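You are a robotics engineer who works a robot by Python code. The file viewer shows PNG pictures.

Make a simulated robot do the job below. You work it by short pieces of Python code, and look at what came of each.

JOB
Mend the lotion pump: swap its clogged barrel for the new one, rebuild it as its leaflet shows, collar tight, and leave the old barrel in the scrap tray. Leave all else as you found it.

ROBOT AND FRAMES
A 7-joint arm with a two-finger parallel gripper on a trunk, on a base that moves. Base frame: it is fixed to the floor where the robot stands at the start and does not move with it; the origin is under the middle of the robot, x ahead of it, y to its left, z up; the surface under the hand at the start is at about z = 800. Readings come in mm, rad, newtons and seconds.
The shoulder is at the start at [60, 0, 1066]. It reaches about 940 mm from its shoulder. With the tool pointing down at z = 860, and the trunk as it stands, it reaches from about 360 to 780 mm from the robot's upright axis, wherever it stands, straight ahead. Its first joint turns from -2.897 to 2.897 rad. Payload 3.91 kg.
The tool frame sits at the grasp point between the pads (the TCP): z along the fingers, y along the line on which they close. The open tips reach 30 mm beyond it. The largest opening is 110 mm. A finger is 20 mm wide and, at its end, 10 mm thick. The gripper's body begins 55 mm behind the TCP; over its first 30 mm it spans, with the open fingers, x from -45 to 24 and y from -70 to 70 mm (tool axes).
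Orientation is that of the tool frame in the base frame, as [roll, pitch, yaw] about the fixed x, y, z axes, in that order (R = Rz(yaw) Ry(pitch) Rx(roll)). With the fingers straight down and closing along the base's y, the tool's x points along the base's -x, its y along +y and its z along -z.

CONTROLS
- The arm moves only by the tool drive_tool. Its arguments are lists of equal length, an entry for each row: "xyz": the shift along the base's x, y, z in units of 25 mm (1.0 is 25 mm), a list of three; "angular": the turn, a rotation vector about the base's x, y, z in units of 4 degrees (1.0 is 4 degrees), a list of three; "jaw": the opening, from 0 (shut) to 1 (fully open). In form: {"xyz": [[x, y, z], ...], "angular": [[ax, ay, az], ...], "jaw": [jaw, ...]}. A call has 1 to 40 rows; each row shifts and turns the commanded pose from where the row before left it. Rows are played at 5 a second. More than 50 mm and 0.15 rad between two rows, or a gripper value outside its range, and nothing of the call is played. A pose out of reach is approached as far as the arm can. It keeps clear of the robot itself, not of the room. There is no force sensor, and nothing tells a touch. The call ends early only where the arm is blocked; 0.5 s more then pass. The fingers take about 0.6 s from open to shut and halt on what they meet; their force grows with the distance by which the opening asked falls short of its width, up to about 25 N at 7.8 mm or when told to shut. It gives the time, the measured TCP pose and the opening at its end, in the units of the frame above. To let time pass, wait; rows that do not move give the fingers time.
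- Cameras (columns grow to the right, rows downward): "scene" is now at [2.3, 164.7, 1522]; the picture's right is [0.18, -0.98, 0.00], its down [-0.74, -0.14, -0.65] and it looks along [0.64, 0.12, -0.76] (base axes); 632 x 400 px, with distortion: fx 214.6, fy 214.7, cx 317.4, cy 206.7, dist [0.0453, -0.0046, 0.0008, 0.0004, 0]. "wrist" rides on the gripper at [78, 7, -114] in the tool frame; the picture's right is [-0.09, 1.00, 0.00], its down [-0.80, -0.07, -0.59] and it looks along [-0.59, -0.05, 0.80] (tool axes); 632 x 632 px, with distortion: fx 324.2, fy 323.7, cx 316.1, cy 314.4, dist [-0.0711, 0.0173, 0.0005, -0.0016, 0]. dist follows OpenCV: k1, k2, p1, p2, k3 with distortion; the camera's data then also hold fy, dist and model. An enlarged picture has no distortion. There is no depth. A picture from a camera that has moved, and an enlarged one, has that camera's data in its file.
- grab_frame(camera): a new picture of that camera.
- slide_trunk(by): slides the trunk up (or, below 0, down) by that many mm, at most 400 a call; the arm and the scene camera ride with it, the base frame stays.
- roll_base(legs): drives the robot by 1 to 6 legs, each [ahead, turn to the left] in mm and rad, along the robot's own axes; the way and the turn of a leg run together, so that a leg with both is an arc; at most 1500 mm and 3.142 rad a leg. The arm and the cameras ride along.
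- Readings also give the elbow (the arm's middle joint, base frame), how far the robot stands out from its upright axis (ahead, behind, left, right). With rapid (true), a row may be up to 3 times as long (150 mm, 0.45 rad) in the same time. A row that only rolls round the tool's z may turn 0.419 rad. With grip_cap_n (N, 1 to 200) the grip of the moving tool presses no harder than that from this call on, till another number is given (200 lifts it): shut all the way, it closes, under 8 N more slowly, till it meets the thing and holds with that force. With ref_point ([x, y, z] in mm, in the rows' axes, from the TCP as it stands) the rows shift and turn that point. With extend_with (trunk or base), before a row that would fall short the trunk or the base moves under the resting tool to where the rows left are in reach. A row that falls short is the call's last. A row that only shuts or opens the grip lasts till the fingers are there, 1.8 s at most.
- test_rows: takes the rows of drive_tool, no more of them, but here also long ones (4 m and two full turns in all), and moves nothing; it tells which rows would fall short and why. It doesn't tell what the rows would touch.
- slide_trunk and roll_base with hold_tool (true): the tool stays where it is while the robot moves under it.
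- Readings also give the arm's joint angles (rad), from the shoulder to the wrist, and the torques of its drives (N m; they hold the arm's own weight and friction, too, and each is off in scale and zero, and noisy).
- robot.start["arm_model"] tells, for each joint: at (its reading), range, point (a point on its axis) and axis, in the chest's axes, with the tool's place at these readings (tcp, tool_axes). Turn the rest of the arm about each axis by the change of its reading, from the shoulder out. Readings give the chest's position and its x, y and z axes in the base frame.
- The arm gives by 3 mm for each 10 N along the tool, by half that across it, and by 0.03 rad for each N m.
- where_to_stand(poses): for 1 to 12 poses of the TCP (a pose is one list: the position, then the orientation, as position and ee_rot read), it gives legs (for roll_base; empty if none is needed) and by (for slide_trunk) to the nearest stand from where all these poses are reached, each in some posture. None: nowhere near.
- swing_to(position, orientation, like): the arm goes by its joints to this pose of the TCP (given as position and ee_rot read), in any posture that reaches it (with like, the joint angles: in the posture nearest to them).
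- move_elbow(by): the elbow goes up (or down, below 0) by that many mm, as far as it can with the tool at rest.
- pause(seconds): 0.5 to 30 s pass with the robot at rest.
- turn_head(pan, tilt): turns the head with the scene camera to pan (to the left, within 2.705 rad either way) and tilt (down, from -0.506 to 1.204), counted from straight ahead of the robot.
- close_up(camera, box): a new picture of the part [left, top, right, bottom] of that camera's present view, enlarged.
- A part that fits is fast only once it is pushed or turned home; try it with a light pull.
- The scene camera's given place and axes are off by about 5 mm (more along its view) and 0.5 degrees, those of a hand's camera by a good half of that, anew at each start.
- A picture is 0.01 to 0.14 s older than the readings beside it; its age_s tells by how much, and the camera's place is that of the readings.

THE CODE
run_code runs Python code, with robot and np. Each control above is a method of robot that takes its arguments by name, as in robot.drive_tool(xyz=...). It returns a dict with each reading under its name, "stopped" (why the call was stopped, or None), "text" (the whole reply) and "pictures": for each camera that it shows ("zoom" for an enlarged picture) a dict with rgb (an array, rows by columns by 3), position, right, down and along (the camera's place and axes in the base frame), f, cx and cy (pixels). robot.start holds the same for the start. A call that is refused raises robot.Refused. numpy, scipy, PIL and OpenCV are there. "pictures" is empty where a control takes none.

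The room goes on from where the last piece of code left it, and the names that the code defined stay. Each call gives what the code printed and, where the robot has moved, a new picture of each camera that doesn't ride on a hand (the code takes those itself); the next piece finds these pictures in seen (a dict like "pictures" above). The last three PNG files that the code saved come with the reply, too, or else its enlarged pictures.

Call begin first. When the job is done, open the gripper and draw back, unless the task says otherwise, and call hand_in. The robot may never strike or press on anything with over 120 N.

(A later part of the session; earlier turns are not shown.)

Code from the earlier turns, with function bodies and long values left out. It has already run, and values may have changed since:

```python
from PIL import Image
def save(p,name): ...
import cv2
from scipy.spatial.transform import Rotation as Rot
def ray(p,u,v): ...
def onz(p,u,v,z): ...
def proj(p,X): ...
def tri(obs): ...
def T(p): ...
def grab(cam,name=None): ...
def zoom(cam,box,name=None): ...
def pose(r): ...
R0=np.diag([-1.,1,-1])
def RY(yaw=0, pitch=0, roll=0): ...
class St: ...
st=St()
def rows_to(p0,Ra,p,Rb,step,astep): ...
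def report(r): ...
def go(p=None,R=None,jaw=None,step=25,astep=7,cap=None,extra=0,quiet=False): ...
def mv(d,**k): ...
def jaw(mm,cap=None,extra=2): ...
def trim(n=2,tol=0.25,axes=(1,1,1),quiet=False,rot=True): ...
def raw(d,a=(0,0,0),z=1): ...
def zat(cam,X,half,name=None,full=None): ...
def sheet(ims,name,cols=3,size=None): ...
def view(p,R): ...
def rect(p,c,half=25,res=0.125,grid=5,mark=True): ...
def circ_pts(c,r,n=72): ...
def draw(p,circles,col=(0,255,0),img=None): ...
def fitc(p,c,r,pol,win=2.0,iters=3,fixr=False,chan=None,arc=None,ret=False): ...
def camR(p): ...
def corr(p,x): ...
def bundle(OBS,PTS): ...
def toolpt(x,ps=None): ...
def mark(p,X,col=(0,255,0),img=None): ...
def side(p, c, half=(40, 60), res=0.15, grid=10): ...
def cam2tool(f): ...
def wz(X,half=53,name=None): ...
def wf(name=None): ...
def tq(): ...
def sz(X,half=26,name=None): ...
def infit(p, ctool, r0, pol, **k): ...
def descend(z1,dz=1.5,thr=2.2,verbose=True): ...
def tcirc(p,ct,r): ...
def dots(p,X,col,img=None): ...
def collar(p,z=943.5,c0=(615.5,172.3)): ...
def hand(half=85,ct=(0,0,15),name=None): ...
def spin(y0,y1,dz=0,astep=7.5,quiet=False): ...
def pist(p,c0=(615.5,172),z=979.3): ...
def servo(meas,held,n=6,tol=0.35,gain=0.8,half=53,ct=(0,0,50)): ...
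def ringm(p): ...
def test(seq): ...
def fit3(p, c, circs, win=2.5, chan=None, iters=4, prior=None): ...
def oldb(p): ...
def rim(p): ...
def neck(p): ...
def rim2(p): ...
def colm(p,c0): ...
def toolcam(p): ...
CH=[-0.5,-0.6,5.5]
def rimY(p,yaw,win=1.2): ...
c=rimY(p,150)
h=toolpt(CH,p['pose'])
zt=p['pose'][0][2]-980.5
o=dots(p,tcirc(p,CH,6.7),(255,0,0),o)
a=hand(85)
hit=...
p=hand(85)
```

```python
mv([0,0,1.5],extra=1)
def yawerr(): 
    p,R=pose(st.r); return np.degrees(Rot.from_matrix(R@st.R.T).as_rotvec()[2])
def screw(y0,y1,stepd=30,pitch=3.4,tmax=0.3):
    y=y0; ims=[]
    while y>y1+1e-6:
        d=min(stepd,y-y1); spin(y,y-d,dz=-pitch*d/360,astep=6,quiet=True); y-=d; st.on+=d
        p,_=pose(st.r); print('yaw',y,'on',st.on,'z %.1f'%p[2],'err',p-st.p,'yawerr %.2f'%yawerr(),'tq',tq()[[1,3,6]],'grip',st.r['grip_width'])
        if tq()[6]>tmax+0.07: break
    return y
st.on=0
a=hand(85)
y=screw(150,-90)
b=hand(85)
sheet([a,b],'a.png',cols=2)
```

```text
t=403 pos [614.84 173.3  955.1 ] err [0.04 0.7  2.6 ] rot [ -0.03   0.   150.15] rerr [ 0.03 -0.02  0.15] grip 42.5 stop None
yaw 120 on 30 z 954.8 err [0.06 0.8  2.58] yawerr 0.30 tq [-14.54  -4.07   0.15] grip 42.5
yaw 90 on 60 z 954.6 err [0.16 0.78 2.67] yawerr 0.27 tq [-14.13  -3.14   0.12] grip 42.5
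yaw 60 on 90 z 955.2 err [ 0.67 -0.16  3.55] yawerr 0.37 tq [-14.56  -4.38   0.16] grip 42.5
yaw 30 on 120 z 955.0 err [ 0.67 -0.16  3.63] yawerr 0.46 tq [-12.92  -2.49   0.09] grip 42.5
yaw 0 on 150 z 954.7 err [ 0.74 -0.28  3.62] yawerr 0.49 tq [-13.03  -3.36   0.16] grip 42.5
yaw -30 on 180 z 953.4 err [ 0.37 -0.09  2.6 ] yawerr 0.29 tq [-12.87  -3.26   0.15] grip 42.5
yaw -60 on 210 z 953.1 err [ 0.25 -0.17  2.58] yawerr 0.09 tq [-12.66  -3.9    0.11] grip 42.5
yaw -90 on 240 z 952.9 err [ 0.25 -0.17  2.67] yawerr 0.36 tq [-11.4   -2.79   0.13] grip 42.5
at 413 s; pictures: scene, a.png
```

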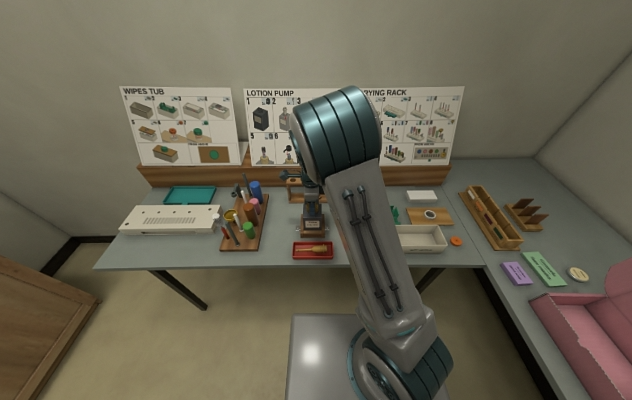

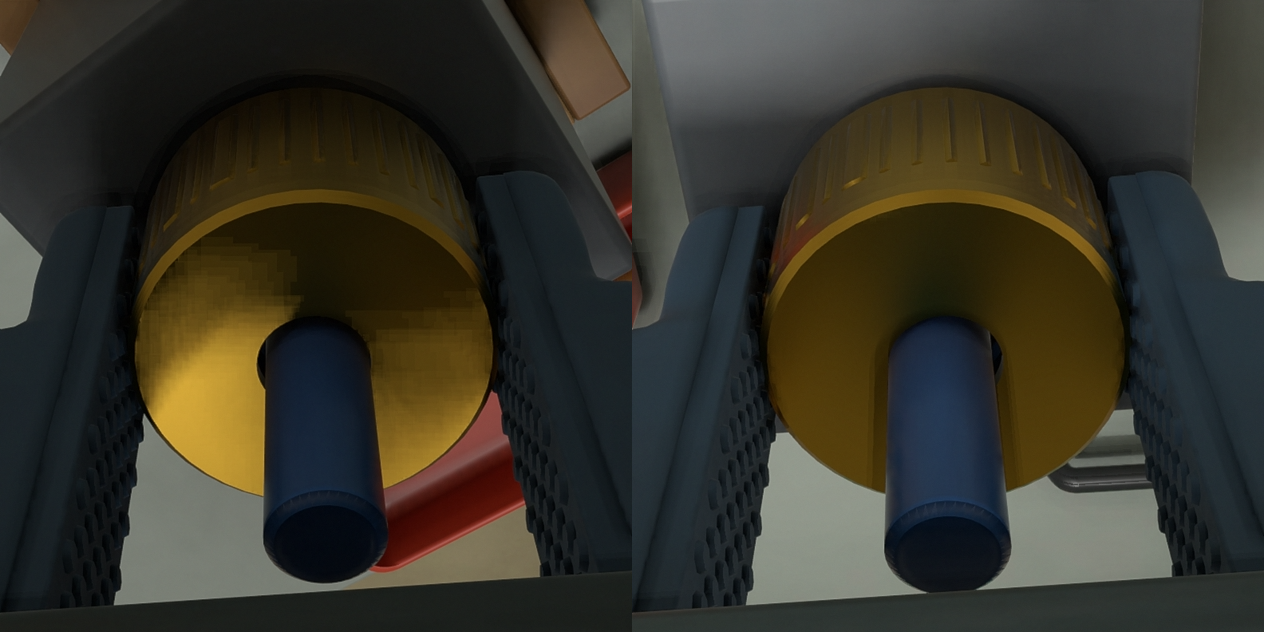

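```python
mv([0,0,2],extra=1); jaw(62,extra=3)
spin(-90,150); print(st.r['elbow'])
a0=hand(85)
jaw(0,extra=3); a=hand(85)
mv([0,0,-1.5],extra=1)
y=screw(150,-90)
b=hand(85)
sheet([a0,a,b],'a.png')
```

```text
t=414 pos [615.08 172.53 952.9 ] err [ 0.28 -0.07  0.67] rot [  0.15  -0.11 -89.76] rerr [-0.11 -0.15  0.24] grip 42.5 stop None
t=415 pos [615.62 173.13 951.8 ] err [ 0.82  0.53 -0.43] rot [  0.15  -0.11 -89.76] rerr [-0.11 -0.15  0.24] grip 62.5 stop None
t=422 pos [615.99 171.1  951.2 ] err [ 1.19 -1.5  -1.03] rot [  0.15   0.17 150.26] rerr [-0.21 -0.08  0.26] grip 62.5 stop None
[384.2, 82.8, 1364.6]
t=423 pos [615.92 172.65 951.4 ] err [ 1.12  0.05 -0.83] rot [ -0.15   0.11 150.38] rerr [ 0.07 -0.17  0.38] grip 42.2 stop None
t=423 pos [616.04 172.72 951.4 ] err [1.24 0.12 0.67] rot [ -0.03   0.11 150.38] rerr [-0.03 -0.12  0.38] grip 42.2 stop None
yaw 120 on 270 z 951.1 err [ 0.94 -0.32  0.65] yawerr 0.13 tq [-14.32  -2.87   0.1 ] grip 42.2
yaw 90 on 300 z 950.5 err [ 1.08 -1.07  0.33] yawerr 0.05 tq [-14.16  -3.74   0.04] grip 42.2
yaw 60 on 330 z 950.9 err [-0.65 -1.91  1.02] yawerr 0.37 tq [-13.66  -5.25   0.17] grip 42.2
yaw 30 on 360 z 950.7 err [-1.07 -1.51  1.1 ] yawerr 0.40 tq [-13.77  -4.15   0.17] grip 42.2
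yaw 0 on 390 z 951.8 err [-0.91  0.6   2.48] yawerr 0.09 tq [-12.89  -3.99   0.1 ] grip 42.2
yaw -30 on 420 z 950.1 err [0.25 1.17 1.07] yawerr 0.29 tq [-12.52  -3.94   0.1 ] grip 42.2
yaw -60 on 450 z 949.8 err [0.74 1.57 1.05] yawerr 0.26 tq [-11.74  -3.26   0.14] grip 42.2
yaw -90 on 480 z 949.0 err [-0.16  1.67  0.53] yawerr 0.47 tq [-11.34  -2.02   0.03] grip 42.2
at 434 s; pictures: scene, a.png
```

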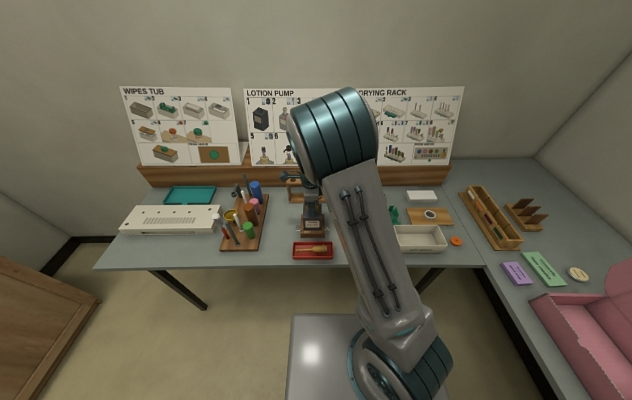

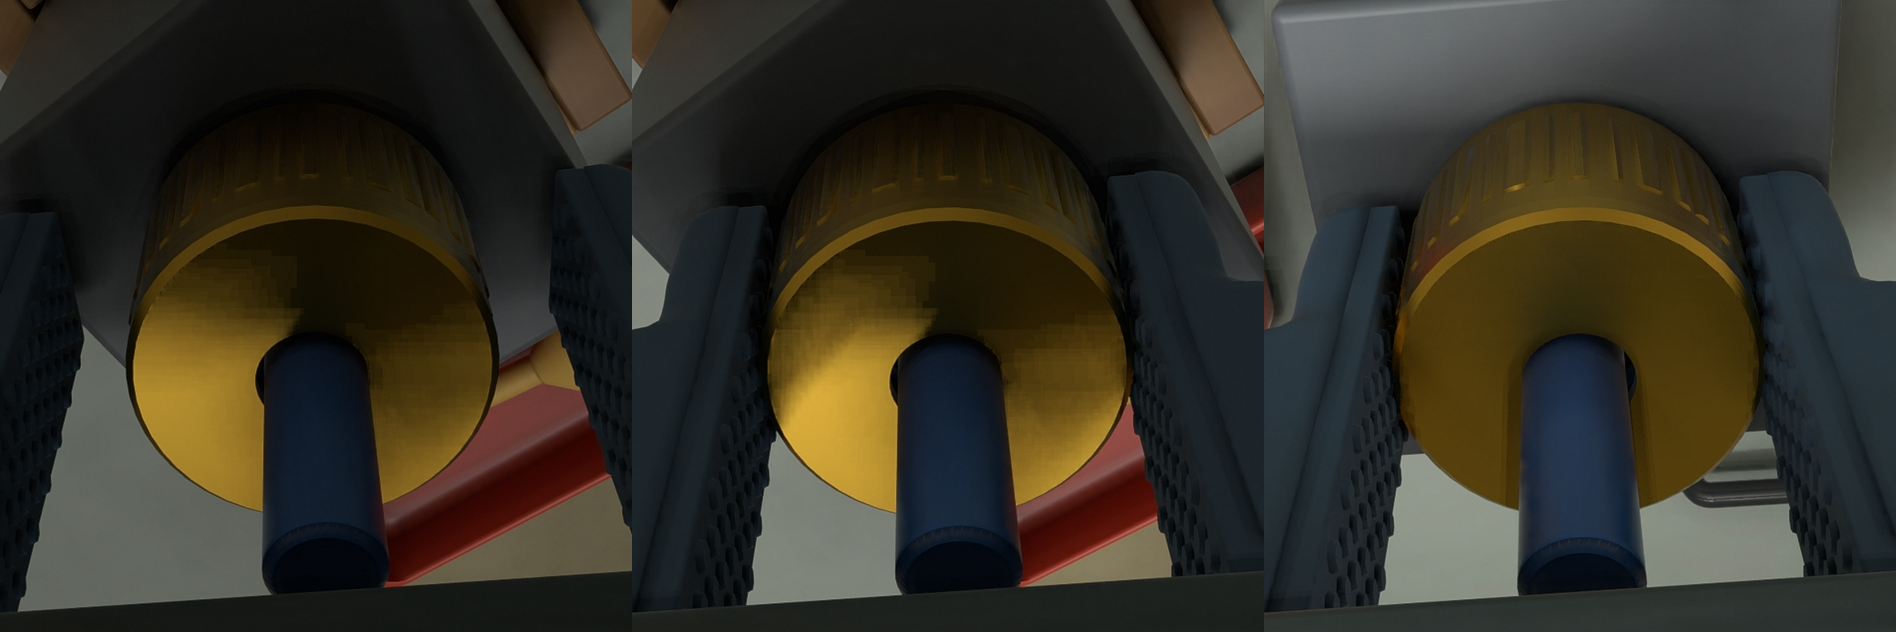

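```python
jaw(62,extra=3)
spin(-90,150)
def colfit(p):
    q=toolcam(p)
    c3,inl=fit3(q,colfit.c,[(0,21.4,-1,(-50,50)),(0,21.4,0,(130,230))],win=1.2,chan=(1,0.5,-1)); return c3,inl
a0=hand(85); q=toolcam(a0)
zt=a0['pose'][0][2]-945.2
ch,rh,inl=fitc(q,[0,-.6,-zt],6.7,1,win=2.0,chan=(1,.5,-1),arc=(90,270),fixr=True); print(zt,ch,inl)
d=a0['pose'][1]@(R0@np.array([ch[0],ch[1]+.6,0])); print('shift',d)
mv([d[0]*.7,d[1]*.7,0],extra=2)
jaw(0,extra=3); a=hand(85)
mv([0,0,-1],extra=1)
y=screw(150,60)
y=screw(y,-30,stepd=10,tmax=0.25)
b=hand(85)
sheet([draw(q,[(ch,6.7)]),a,b],'a.png')
```

```text
t=435 pos [615.16 172.   945.9 ] err [ 0.36 -0.6  -2.57] rot [  0.15   0.17 -90.05] rerr [ 0.17 -0.15 -0.05] grip 62.2 stop None
t=442 pos [614.96 172.45 945.5 ] err [ 0.16 -0.15 -2.97] rot [  0.09   0.   150.26] rerr [-0.08  0.05  0.26] grip 62.2 stop None
-0.5631312008669056 [ 0.4  -0.88  0.56] 0.9714285714285714
shift [-0.21  0.44 -0.  ]
t=442 pos [615.79 172.06 945.9 ] err [ 1.14 -0.85 -2.57] rot [  0.15   0.   150.03] rerr [-0.13  0.07  0.03] grip 62.2 stop None
t=444 pos [615.98 172.43 945.9 ] err [ 1.32 -0.48 -2.57] rot [  0.15   0.   150.03] rerr [-0.13  0.07  0.03] grip 42.4 stop None
t=444 pos [615.98 172.43 945.8 ] err [ 1.32 -0.48 -1.67] rot [  0.15   0.   150.03] rerr [-0.13  0.07  0.03] grip 42.4 stop None
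yaw 120 on 510 z 945.6 err [ 1.3  -0.57 -1.58] yawerr 0.24 tq [-15.79  -3.9    0.09] grip 42.4
yaw 90 on 540 z 945.4 err [ 1.32 -0.48 -1.5 ] yawerr 0.10 tq [-15.88  -5.5    0.11] grip 42.4
yaw 60 on 570 z 943.4 err [-0.13 -1.48 -3.22] yawerr 0.08 tq [-14.42  -3.57   0.11] grip 42.4
yaw 50 on 580 z 943.3 err [-0.11 -1.39 -3.22] yawerr 0.11 tq [-15.53  -4.4    0.09] grip 42.4
yaw 40 on 590 z 943.2 err [-0.11 -1.39 -3.23] yawerr 0.20 tq [-15.7   -4.46   0.12] grip 42.4
yaw 30 on 600 z 943.2 err [-0.11 -1.39 -3.13] yawerr 0.29 tq [-15.67  -4.35   0.09] grip 42.4
yaw 20 on 610 z 943.1 err [-0.11 -1.39 -3.14] yawerr 0.20 tq [-15.56  -4.73   0.14] grip 42.4
yaw 10 on 620 z 943.0 err [-0.11 -1.39 -3.14] yawerr 0.46 tq [-15.44  -5.22   0.11] grip 42.4
yaw 0 on 630 z 942.9 err [-0.09 -1.29 -3.15] yawerr 0.38 tq [-14.7   -4.93   0.31] grip 42.4
yaw -10 on 640 z 942.9 err [ 0.01 -1.31 -3.06] yawerr 0.18 tq [-15.1   -3.73   0.09] grip 42.4
yaw -20 on 650 z 944.0 err [ 1.65 -0.86 -1.86] yawerr 0.43 tq [-15.16  -4.04   0.23] grip 42.4
yaw -30 on 660 z 944.0 err [ 1.64 -0.45 -1.77] yawerr 0.69 tq [-14.58  -4.16   0.13] grip 42.4
at 455 s; pictures: scene, a.png
```

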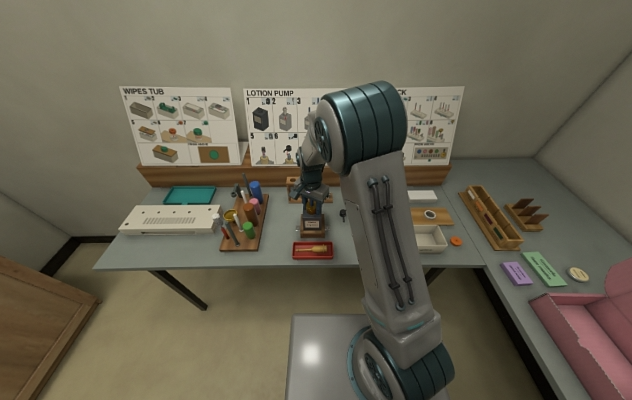

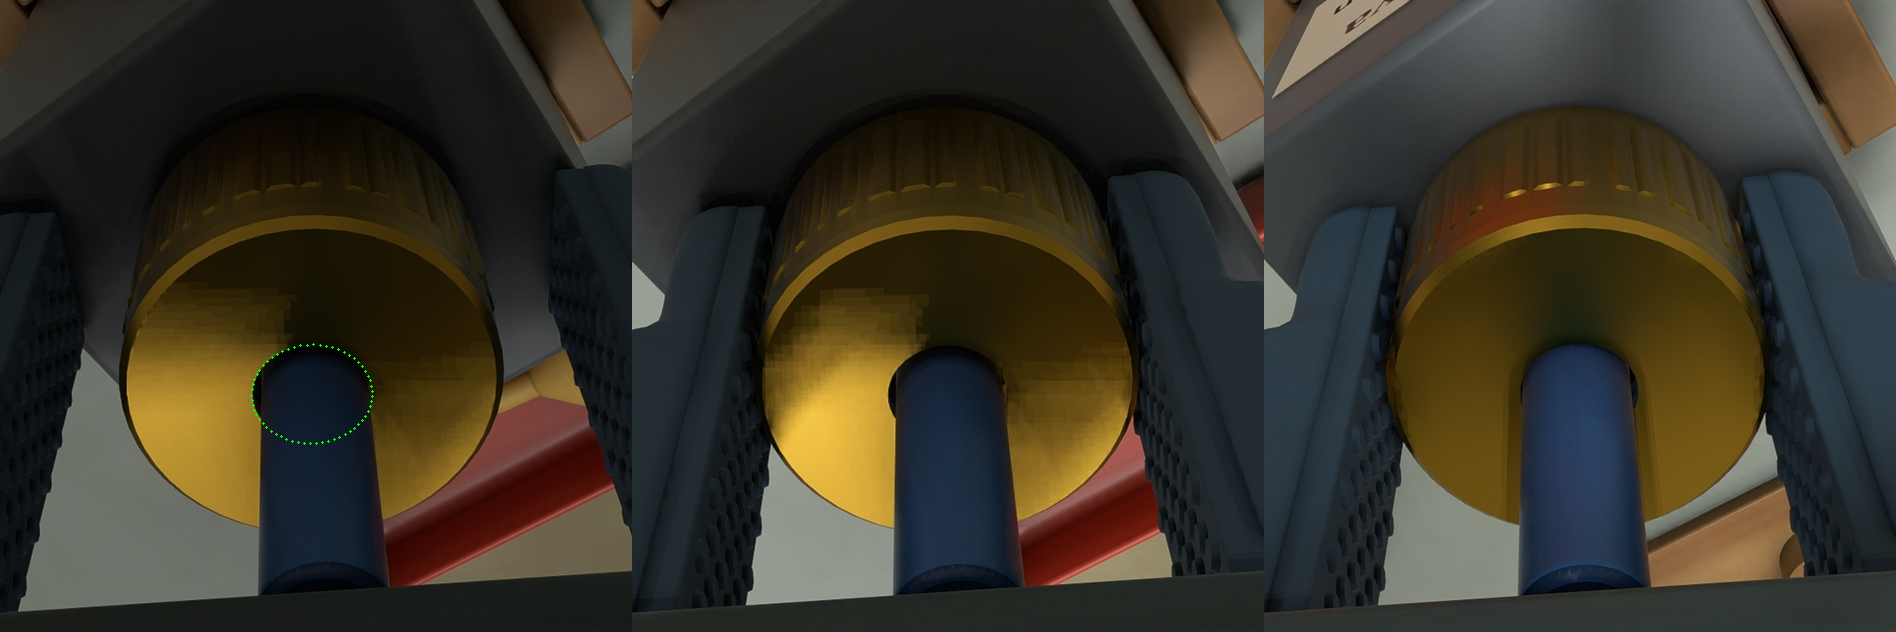

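```python
def t7(n=4):
    v=[tq()[6]]
    for i in range(n-1):
        st.r=robot.drive_tool(xyz=[[0,0,0]],angular=[[0,0,0]],jaw=[st.jaw]); v.append(tq()[6])
    return np.array(v)
ims=[]
while y>-100:
    spin(y,y-5,dz=-0.03,astep=3,quiet=True); y-=5; st.on+=5
    t=t7(3); p,_=pose(st.r); print('yaw',y,'on',st.on,'z %.1f'%p[2],'yawerr %.2f'%yawerr(),t,'grip',st.r['grip_width'])
    ims.append(hand(85))
    if t.mean()>0.48: break
sheet([b]+ims[-5:],'a.png')
```

```text
yaw -35 on 665 z 944.0 yawerr 0.36 [0.21 0.28 0.21] grip 42.4
yaw -40 on 670 z 944.0 yawerr 0.43 [0.3  0.22 0.24] grip 42.4
yaw -45 on 675 z 944.0 yawerr 0.28 [0.29 0.24 0.21] grip 42.4
yaw -50 on 680 z 944.0 yawerr 0.29 [0.26 0.28 0.24] grip 42.4
yaw -55 on 685 z 944.0 yawerr 0.25 [0.29 0.31 0.29] grip 42.4
yaw -60 on 690 z 944.0 yawerr 0.55 [0.46 0.41 0.34] grip 42.4
yaw -65 on 695 z 944.0 yawerr 0.11 [0.34 0.28 0.21] grip 42.4
yaw -70 on 700 z 944.0 yawerr 0.18 [0.32 0.23 0.29] grip 42.4
yaw -75 on 705 z 944.0 yawerr 0.37 [0.35 0.3  0.24] grip 42.4
yaw -80 on 710 z 944.0 yawerr 0.50 [0.5  0.3  0.42] grip 42.4
yaw -85 on 715 z 944.0 yawerr 0.57 [0.51 0.45 0.47] grip 42.4
yaw -90 on 720 z 944.0 yawerr 0.64 [0.54 0.49 0.42] grip 42.4
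at 471 s; pictures: scene, a.png
```

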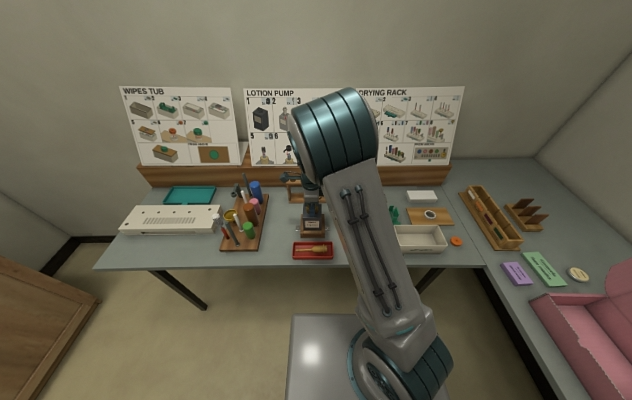

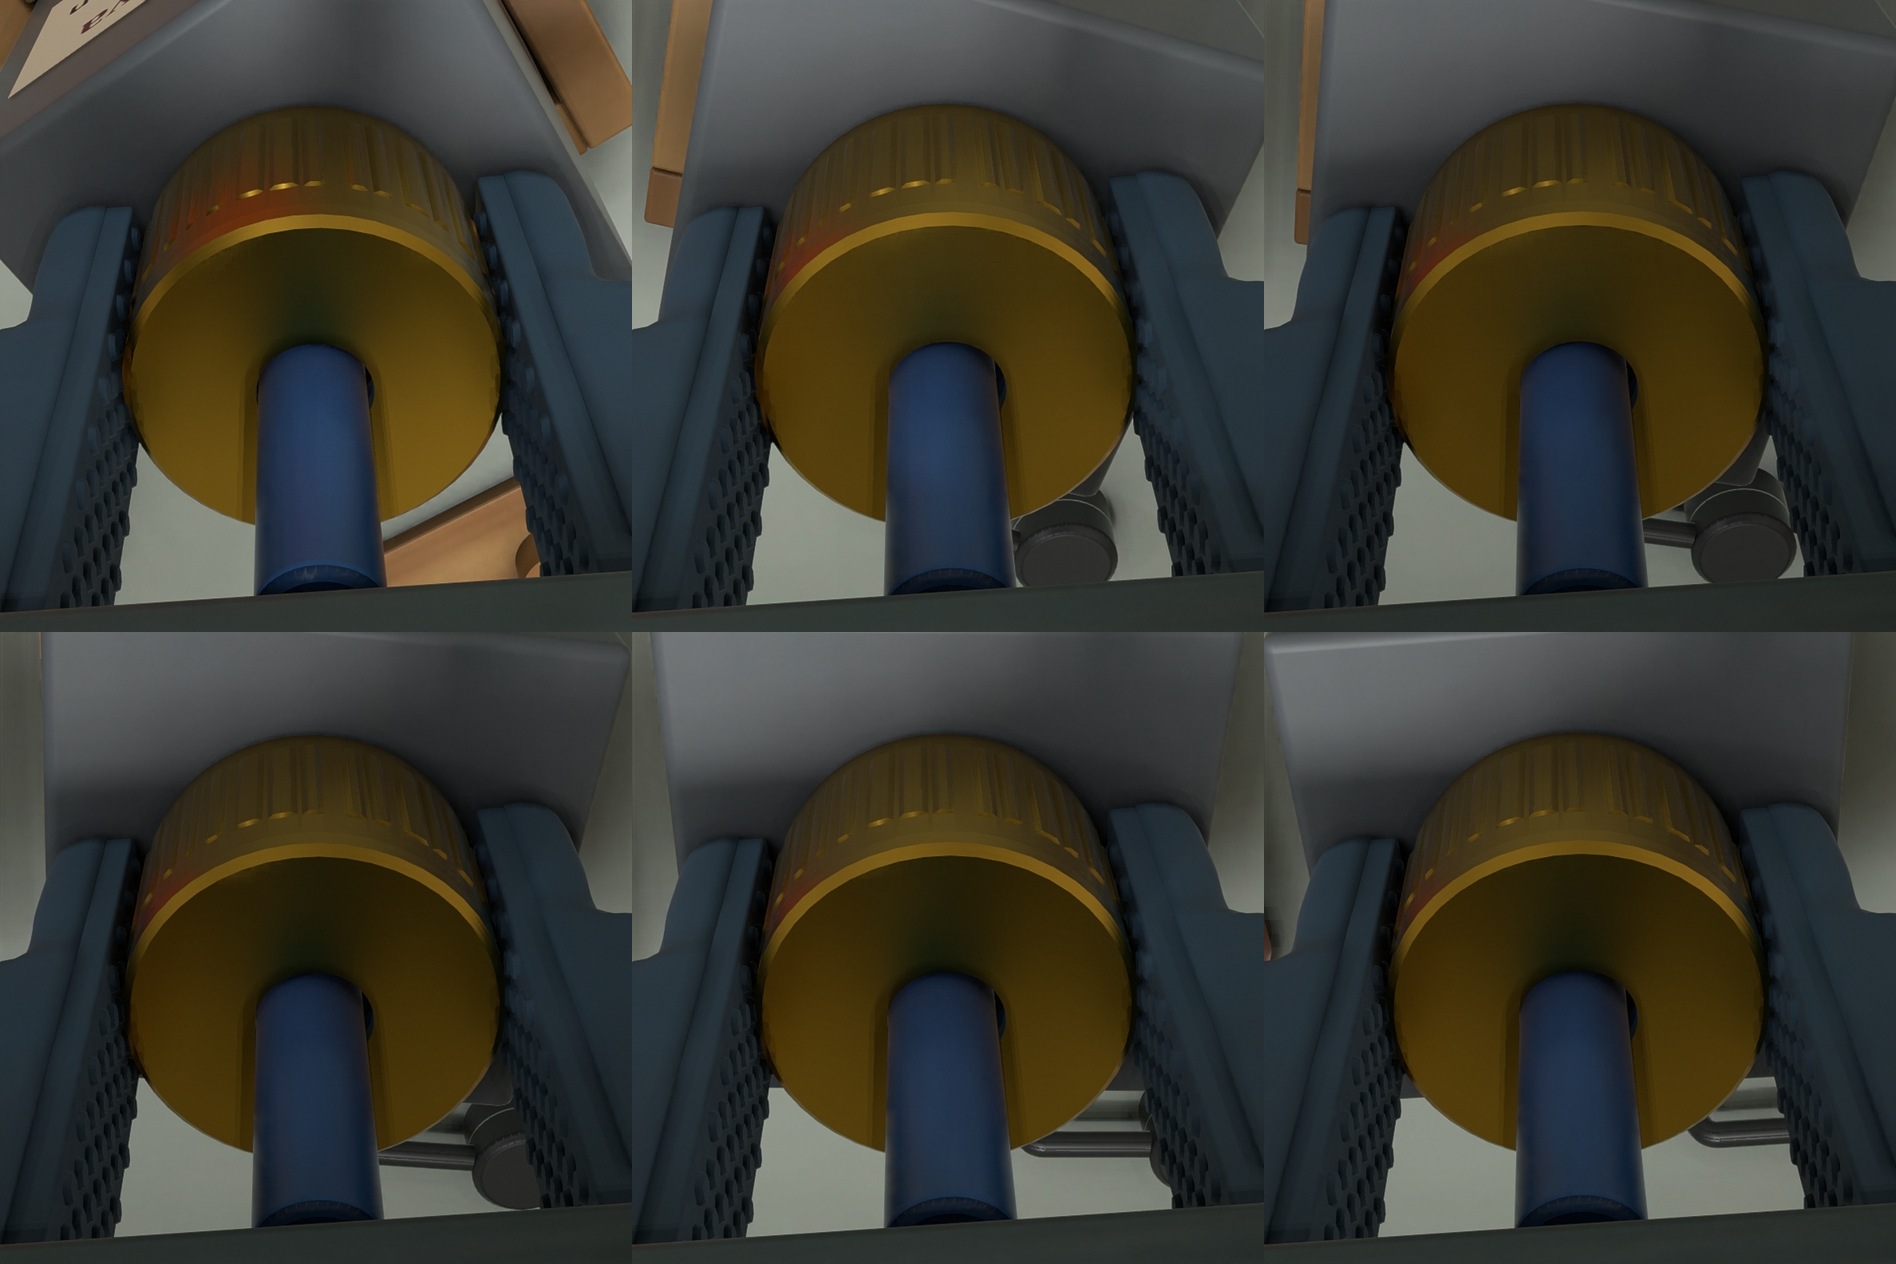

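```python
spin(y,y+1,quiet=True); y+=1
jaw(62,extra=3); print('free',t7(5))
mv([0,0,7],extra=1)
spin(y,40); y=40
a0=hand(85); q=toolcam(a0)
zt=a0['pose'][0][2]-943.5
ch,rh,inl=fitc(q,[0,-.6,-zt],6.7,1,win=2.0,chan=(1,.5,-1),arc=(90,270),fixr=True); print(zt,ch,inl)
d=a0['pose'][1]@(R0@np.array([ch[0],ch[1]+.6,0])); print('shift',d)
mv([d[0]*.7,d[1]*.7,0],extra=2)
jaw(0,extra=3); ims=[hand(85)]; print('held',t7(5))
for i in range(12):
    spin(y,y-4,dz=-0.02,astep=2,quiet=True); y-=4; st.on+=4
    t=t7(4); p,_=pose(st.r); print('yaw',y,'on',st.on,'z %.1f'%p[2],'yawerr %.2f'%yawerr(),t,'grip',st.r['grip_width'])
    ims.append(hand(85))
    if t.mean()>0.52: break
sheet([ims[0]]+ims[-2:],'a.png')
```

```text
t=472 pos [616.6  171.57 944.  ] err [ 1.95 -1.34 -1.41] rot [  0.03   0.06 -88.96] rerr [ 0.06 -0.03  0.04] grip 62.1 stop None
free [0.01 0.01 0.03 0.03 0.  ]
t=474 pos [616.18 172.9  949.2 ] err [ 1.53 -0.01 -3.21] rot [ -0.03  -0.06 -88.67] rerr [-0.06  0.03  0.33] grip 62.2 stop None
t=478 pos [615.13 172.31 949.8 ] err [ 0.48 -0.6  -2.61] rot [ 0.03  0.   40.43] rerr [0.03 0.02 0.43] grip 62.2 stop None
6.302273039054853 [ 1.37  0.61 -6.3 ] 1.0
shift [ 0.26  1.82 -0.  ]
t=479 pos [614.98 173.47 950.5 ] err [ 0.14 -0.71 -1.91] rot [-0.03  0.   40.14] rerr [-0.03 -0.02  0.14] grip 62.2 stop None
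t=481 pos [615.18 173.43 950.3 ] err [ 0.34 -0.75 -2.11] rot [-0.03  0.   40.14] rerr [-0.03 -0.02  0.14] grip 42.0 stop None
held [0.11 0.11 0.12 0.06 0.05]
yaw 36 on 724 z 950.3 yawerr 0.59 [0.4  0.35 0.35 0.36] grip 42.0
yaw 32 on 728 z 949.7 yawerr 0.69 [0.46 0.39 0.42 0.49] grip 42.2
yaw 28 on 732 z 949.9 yawerr 0.57 [0.4  0.37 0.35 0.39] grip 42.1
yaw 24 on 736 z 950.1 yawerr 0.96 [0.56 0.52 0.52 0.49] grip 41.9
at 489 s; pictures: scene, a.png
```

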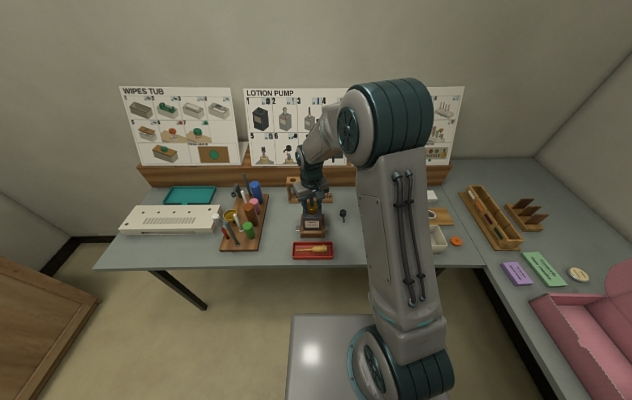

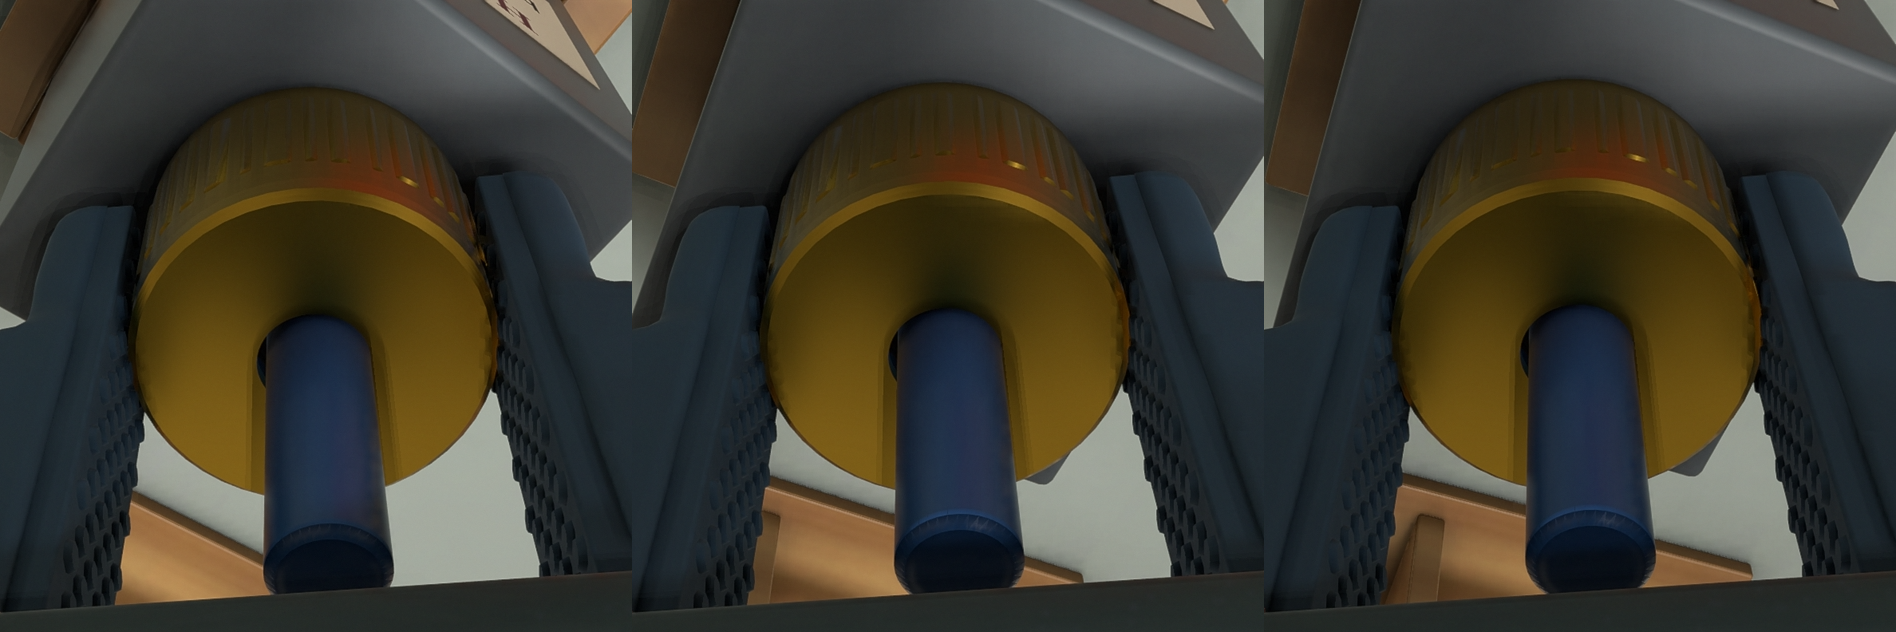

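```python
spin(y,y+1,quiet=True); y+=1
jaw(60,extra=3)
spin(y,45); y=45
mv([0.5,-0.5,-2],extra=2)
def ribs(p,zc):
    # unwrap the collar's wall, in world azimuth, about its fitted axis
    q=toolcam(p); zt=p['pose'][0][2]-943.5
    ch,rh,inl=fitc(q,[0.5,-.6,-zt],6.7,1,win=2.0,chan=(1,.5,-1),arc=(90,270),fixr=True)
    a=np.radians(np.arange(120,240,0.2)); z=np.arange(-5,-30,-0.15)
    P=ch+np.stack([21.6*np.cos(a)[None,:]+0*z[:,None],21.6*np.sin(a)[None,:]+0*z[:,None],z[:,None]+0*a[None,:]],2)
    uv=proj(q,P.reshape(-1,3)).reshape(len(z),len(a),2).astype(np.float32)
    o=cv2.remap(np.asarray(p['rgb']).astype(np.uint8),uv[...,0],uv[...,1],cv2.INTER_LINEAR)
    return np.clip(o.astype(float)*2.2,0,255).astype(np.uint8)
pre=hand(85)
jaw(0,extra=3); ims=[hand(85)]; print('held',t7(4))
for i in range(5):
    spin(y,y-4,astep=2,quiet=True); y-=4
    t=t7(3); p,_=pose(st.r); print('yaw',y,'z %.1f'%p[2],'yawerr %.2f'%yawerr(),t,'grip',st.r['grip_width'])
    ims.append(hand(85))
    if t.mean()>0.7: break
sheet([ribs(i,0) for i in ims],'a.png',cols=1)
```

```text
t=491 pos [616.46 173.66 950.2 ] err [ 1.62 -0.52 -2.13] rot [-0.03  0.17 25.13] rerr [-0.1   0.14  0.13] grip 59.7 stop None
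t=492 pos [616.4  173.87 949.8 ] err [ 1.56 -0.31 -2.53] rot [-0.09  0.11 45.24] rerr [-0.15  0.02  0.24] grip 59.7 stop None
t=493 pos [616.06 171.9  949.4 ] err [ 0.72 -1.78 -0.93] rot [-0.09  0.17 45.13] rerr [-0.19  0.06  0.13] grip 59.7 stop None
t=494 pos [614.74 172.4  947.9 ] err [-0.6  -1.28 -2.43] rot [ 0.03  0.   45.24] rerr [0.02 0.02 0.24] grip 41.5 stop None
held [0.07 0.09 0.11 0.02]
yaw 41 z 949.4 yawerr 1.03 [0.63 0.68 0.71] grip 41.8
yaw 37 z 949.0 yawerr 1.14 [0.59 0.6  0.56] grip 42.0
yaw 33 z 948.8 yawerr 1.13 [0.48 0.49 0.49] grip 42.5
yaw 29 z 948.8 yawerr 0.77 [0.45 0.39 0.43] grip 41.9
yaw 25 z 948.8 yawerr 0.70 [0.5  0.52 0.47] grip 41.9
at 502 s; pictures: scene, a.png
```

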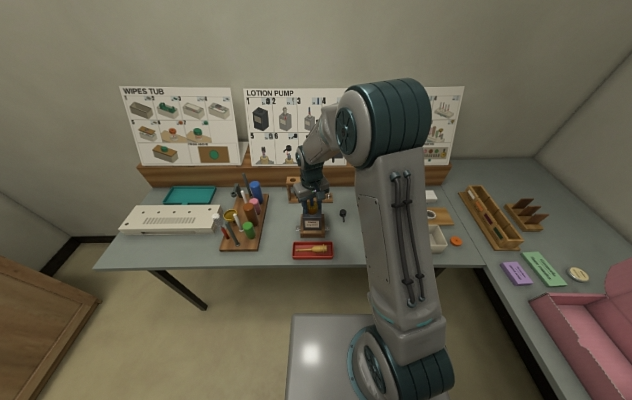

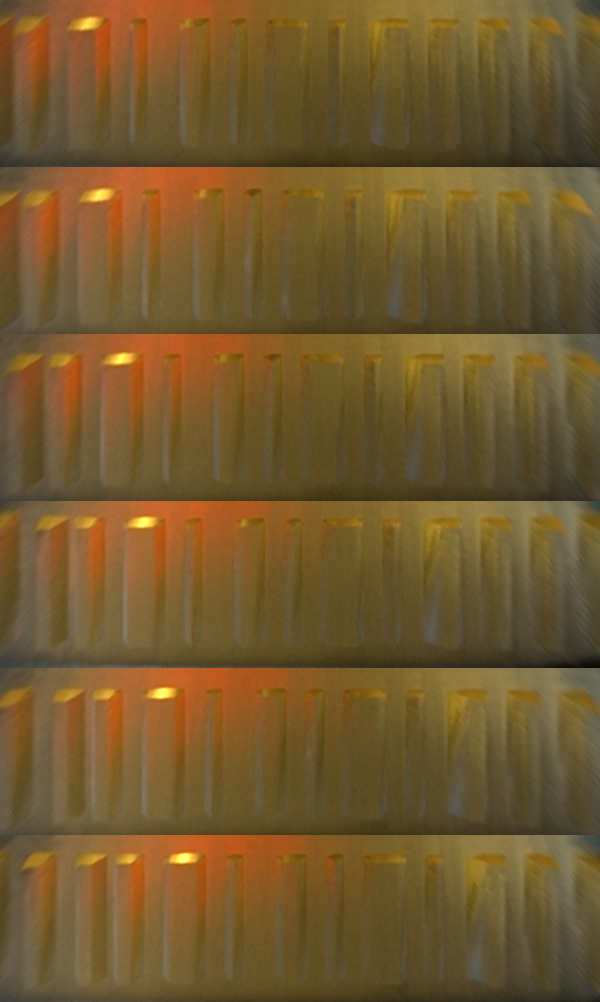

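```python
spin(y,y+1,quiet=True); y+=1
jaw(60,extra=3)
mv([0,0,85],step=12,extra=1)
st.p=st.p+[0,0,-2.3]
go([760,103,1020],RY(0),jaw=32/110,quiet=True)
go([785.5,103,880],extra=2)
p=hand(53,(0,0,55))
def spr(p,c0,z):
    return fitc(p,[c0[0],c0[1],z],8.7,-1,win=1.5)
sheet([p,rect(p,[785.5,103,830.3],half=25,res=.08)],'a.png',cols=2); print(p['pose'][0])
```

```text
t=503 pos [616.93 173.04 947.3 ] err [ 1.59 -0.64 -3.03] rot [-0.02 -0.06 26.22] rerr [ 0.   -0.06  0.22] grip 60.2 stop None
t=505 pos [ 615.45  173.27 1034.1 ] err [ 0.11 -0.41 -1.23] rot [-0.02 -0.17 26.22] rerr [ 0.05 -0.16  0.22] grip 60.2 stop None
t=509 pos [785.72 103.02 880.9 ] err [0.22 0.02 0.9 ] rot [-0.09  0.    0.44] rerr [-0.09 -0.    0.44] grip 31.9 stop None
[786.66 101.92 880.34]
at 509 s; pictures: scene, a.png
```

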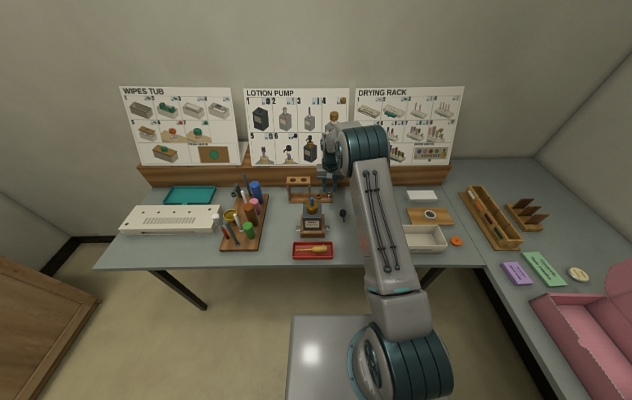

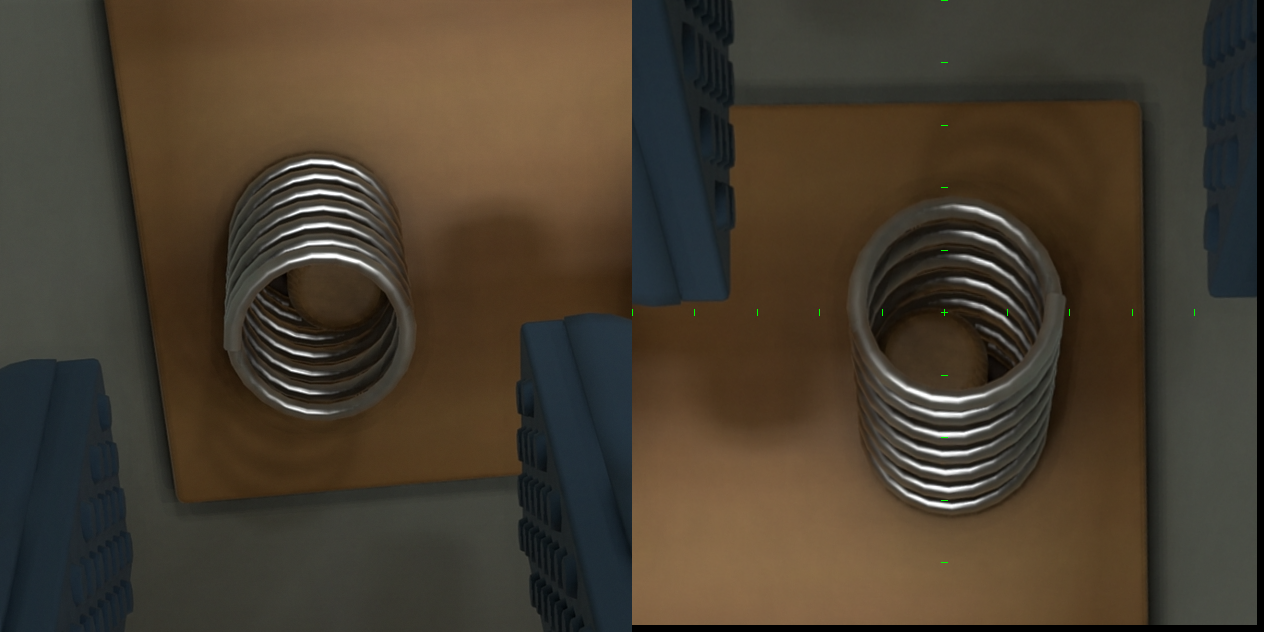

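```python
mv([-0.3,0.7,-38],step=8,extra=2)
a=hand(53,(0,0,25)); print(a['pose'][0])
jaw(0,cap=8,extra=6)
b=hand(53,(0,0,25)); zs=b['pose'][0][2]; print(b['pose'][0])
mv([0,0,30],step=4,extra=1)
go([770,110,1035],quiet=True)
go([615,172,1035],extra=2)
p=hand(53,(0,0,35)); print(p['pose'][0])
sheet([a,b,p],'a.png')
sz([615,172,985],26,'c.png')
```

```text
t=510 pos [786.59 104.15 841.8 ] err [ 1.39  0.45 -0.2 ] rot [-0.09 -0.11  0.44] rerr [-0.09 -0.11  0.43] grip 31.9 stop None
[785.46 101.85 841.4 ]
t=513 pos [786.87 104.5  841.5 ] err [ 1.67  0.8  -0.5 ] rot [-0.09  0.    0.44] rerr [-0.09 -0.    0.44] grip 17.1 stop None
[785.76 102.21 841.25]
t=515 pos [785.26 103.73 872.  ] err [0.06 0.03 0.  ] rot [-0.09 -0.11  0.44] rerr [-0.09 -0.11  0.43] grip 17.1 stop None
t=519 pos [ 617.07  173.21 1035.6 ] err [2.07 1.21 0.6 ] rot [-0.09  0.    0.32] rerr [-0.09 -0.    0.32] grip 17.1 stop None
[ 615.64  171.93 1035.09]
at 519 s; pictures: scene, a.png, c.png
```

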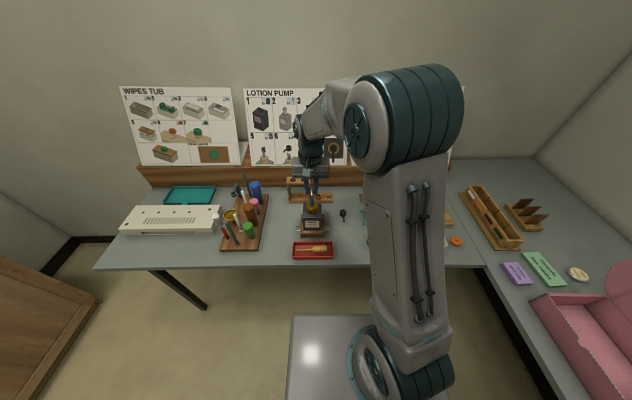

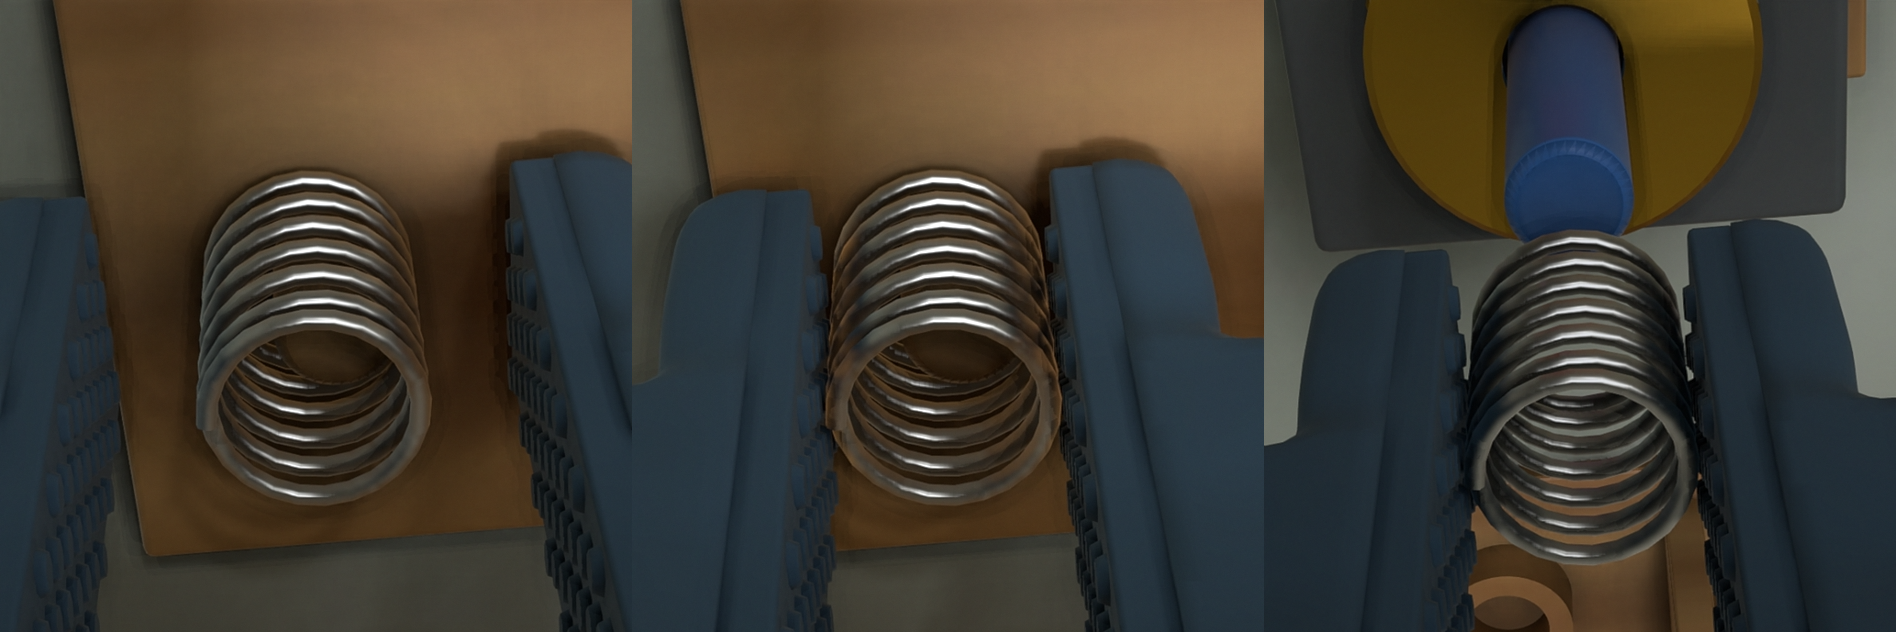

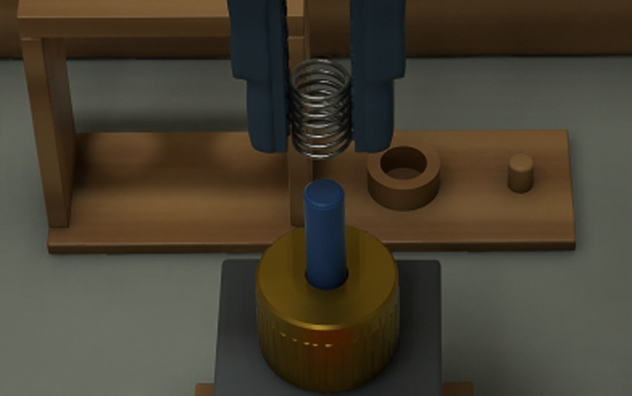

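```python
q=toolcam(p)
ct,rt,inl=fitc(q,[0.5,-.6,-11.3],8.7,-1,win=1.0,arc=(-80,80),fixr=True); print('top coil',ct,inl)
cb,rb,inl=fitc(q,[0.5,-.6,-35.3],8.7,-1,win=1.5,arc=(130,230),fixr=True,chan=(1,0,-0.5)); print('bottom coil',cb,inl)
def ptop(p,c0=(615,171.6)):
    c,r_,inl=fitc(p,[c0[0],c0[1],980.3],4.9,1,win=1.2,arc=(80,280),chan=(0,0,1),fixr=True); print('  inl',round(inl,2),end=' '); return c
c=ptop(p); print(c, p['pose'][0])
o=draw(q,[(ct,8.7),(cb,8.7)],col=(255,0,0)); o=draw(p,[(c,4.9),(c-[0,0,1],5.9)],img=o)
sheet([o,rect(p,[615,171.6,980.3],half=15,res=.05)],'a.png',cols=2)
```

```text
top coil [ -0.17  -0.25 -11.3 ] 0.7714285714285715
bottom coil [  1.16  -1.14 -35.3 ] 0.6714285714285714
  inl 0.97 [614.32 171.36 980.3 ] [ 615.64  171.93 1035.09]
at 519 s; pictures: a.png
```

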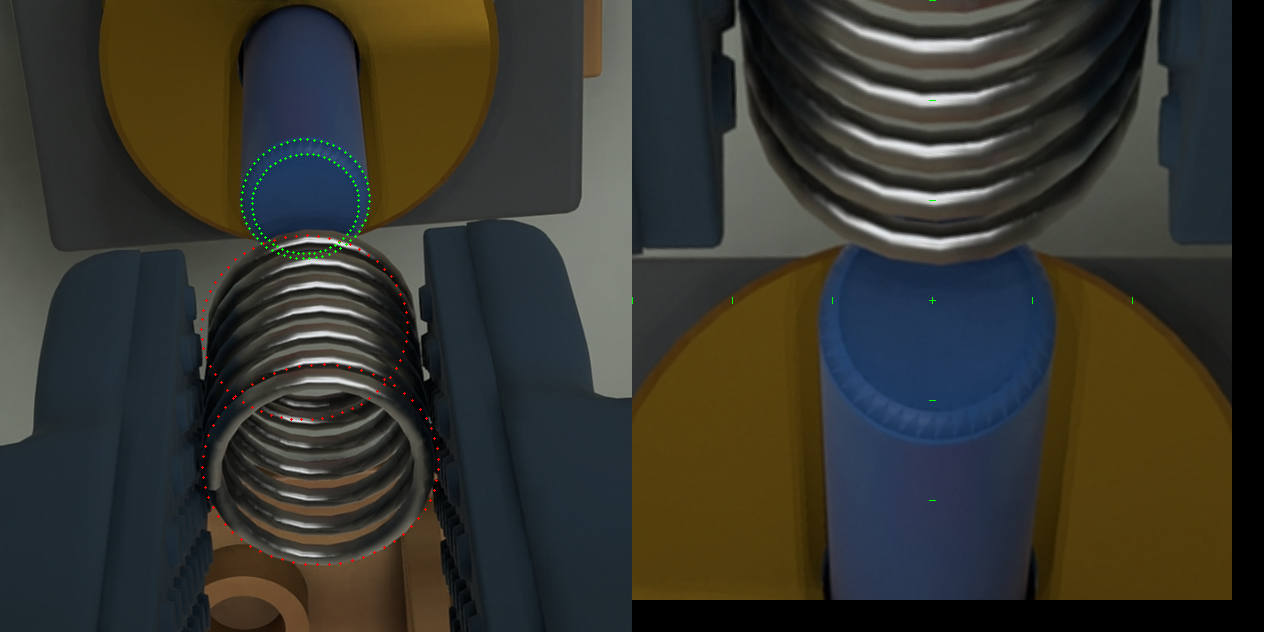

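```python
SH=[-0.5,-0.55,36.3]
mv([-1.5,0,-4],extra=2)
p,c=servo(lambda p: ptop(p,(614.5,171.5)),SH,ct=(0,0,35),tol=0.5,n=4)
mv([0,0,-9],step=3,extra=1)
a=hand(53,(0,0,35))
hit=descend(1008,dz=2,thr=2.5)
b=hand(53,(0,0,30)); print(hit)
sheet([p,a,b],'a.png')
sz([615,172,975],26,'c.png')
```

```text
t=520 pos [ 615.23  172.29 1030.5 ] err [ 1.73  0.29 -0.5 ] rot [-0.09  0.    0.44] rerr [-0.09 -0.    0.44] grip 17.1 stop None
  inl 0.57 target [614.6  171.94 980.3 ] held [615.95 171.26 996.1 ] err [ -1.35   0.67 -15.8 ]
  inl 0.57 target [614.46 171.75 980.3 ] held [615.47 171.29 994.91] err [ -1.     0.47 -14.61]
  inl 0.77 target [614.38 171.77 980.3 ] held [613.41 171.47 993.72] err [  0.97   0.3  -13.42]
  inl 0.79 target [614.45 171.73 980.3 ] held [613.5  171.45 993.7 ] err [  0.95   0.28 -13.4 ]
t=522 pos [ 614.4   172.27 1022.2 ] err [ 2.01 -0.88  0.2 ] rot [-0.09  0.    0.44] rerr [-0.09 -0.    0.44] grip 17.1 stop None
cmd z 1020.0 err [ 0.8  -0.81  0.9 ] tq [-15.09  -5.84   0.09]
cmd z 1018.0 err [ 1.6  -1.81  0.9 ] tq [-15.26  -5.93   0.03]
cmd z 1016.0 err [ 0.15 -0.05  0.2 ] tq [-16.11  -5.58   0.02]
cmd z 1014.0 err [ 0.28 -0.39  2.  ] tq [-14.4   -5.15   0.16]
cmd z 1012.0 err [ 0.88 -0.42  3.  ] tq [-12.65  -4.3    0.06]
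True
at 525 s; pictures: scene, a.png, c.png
```

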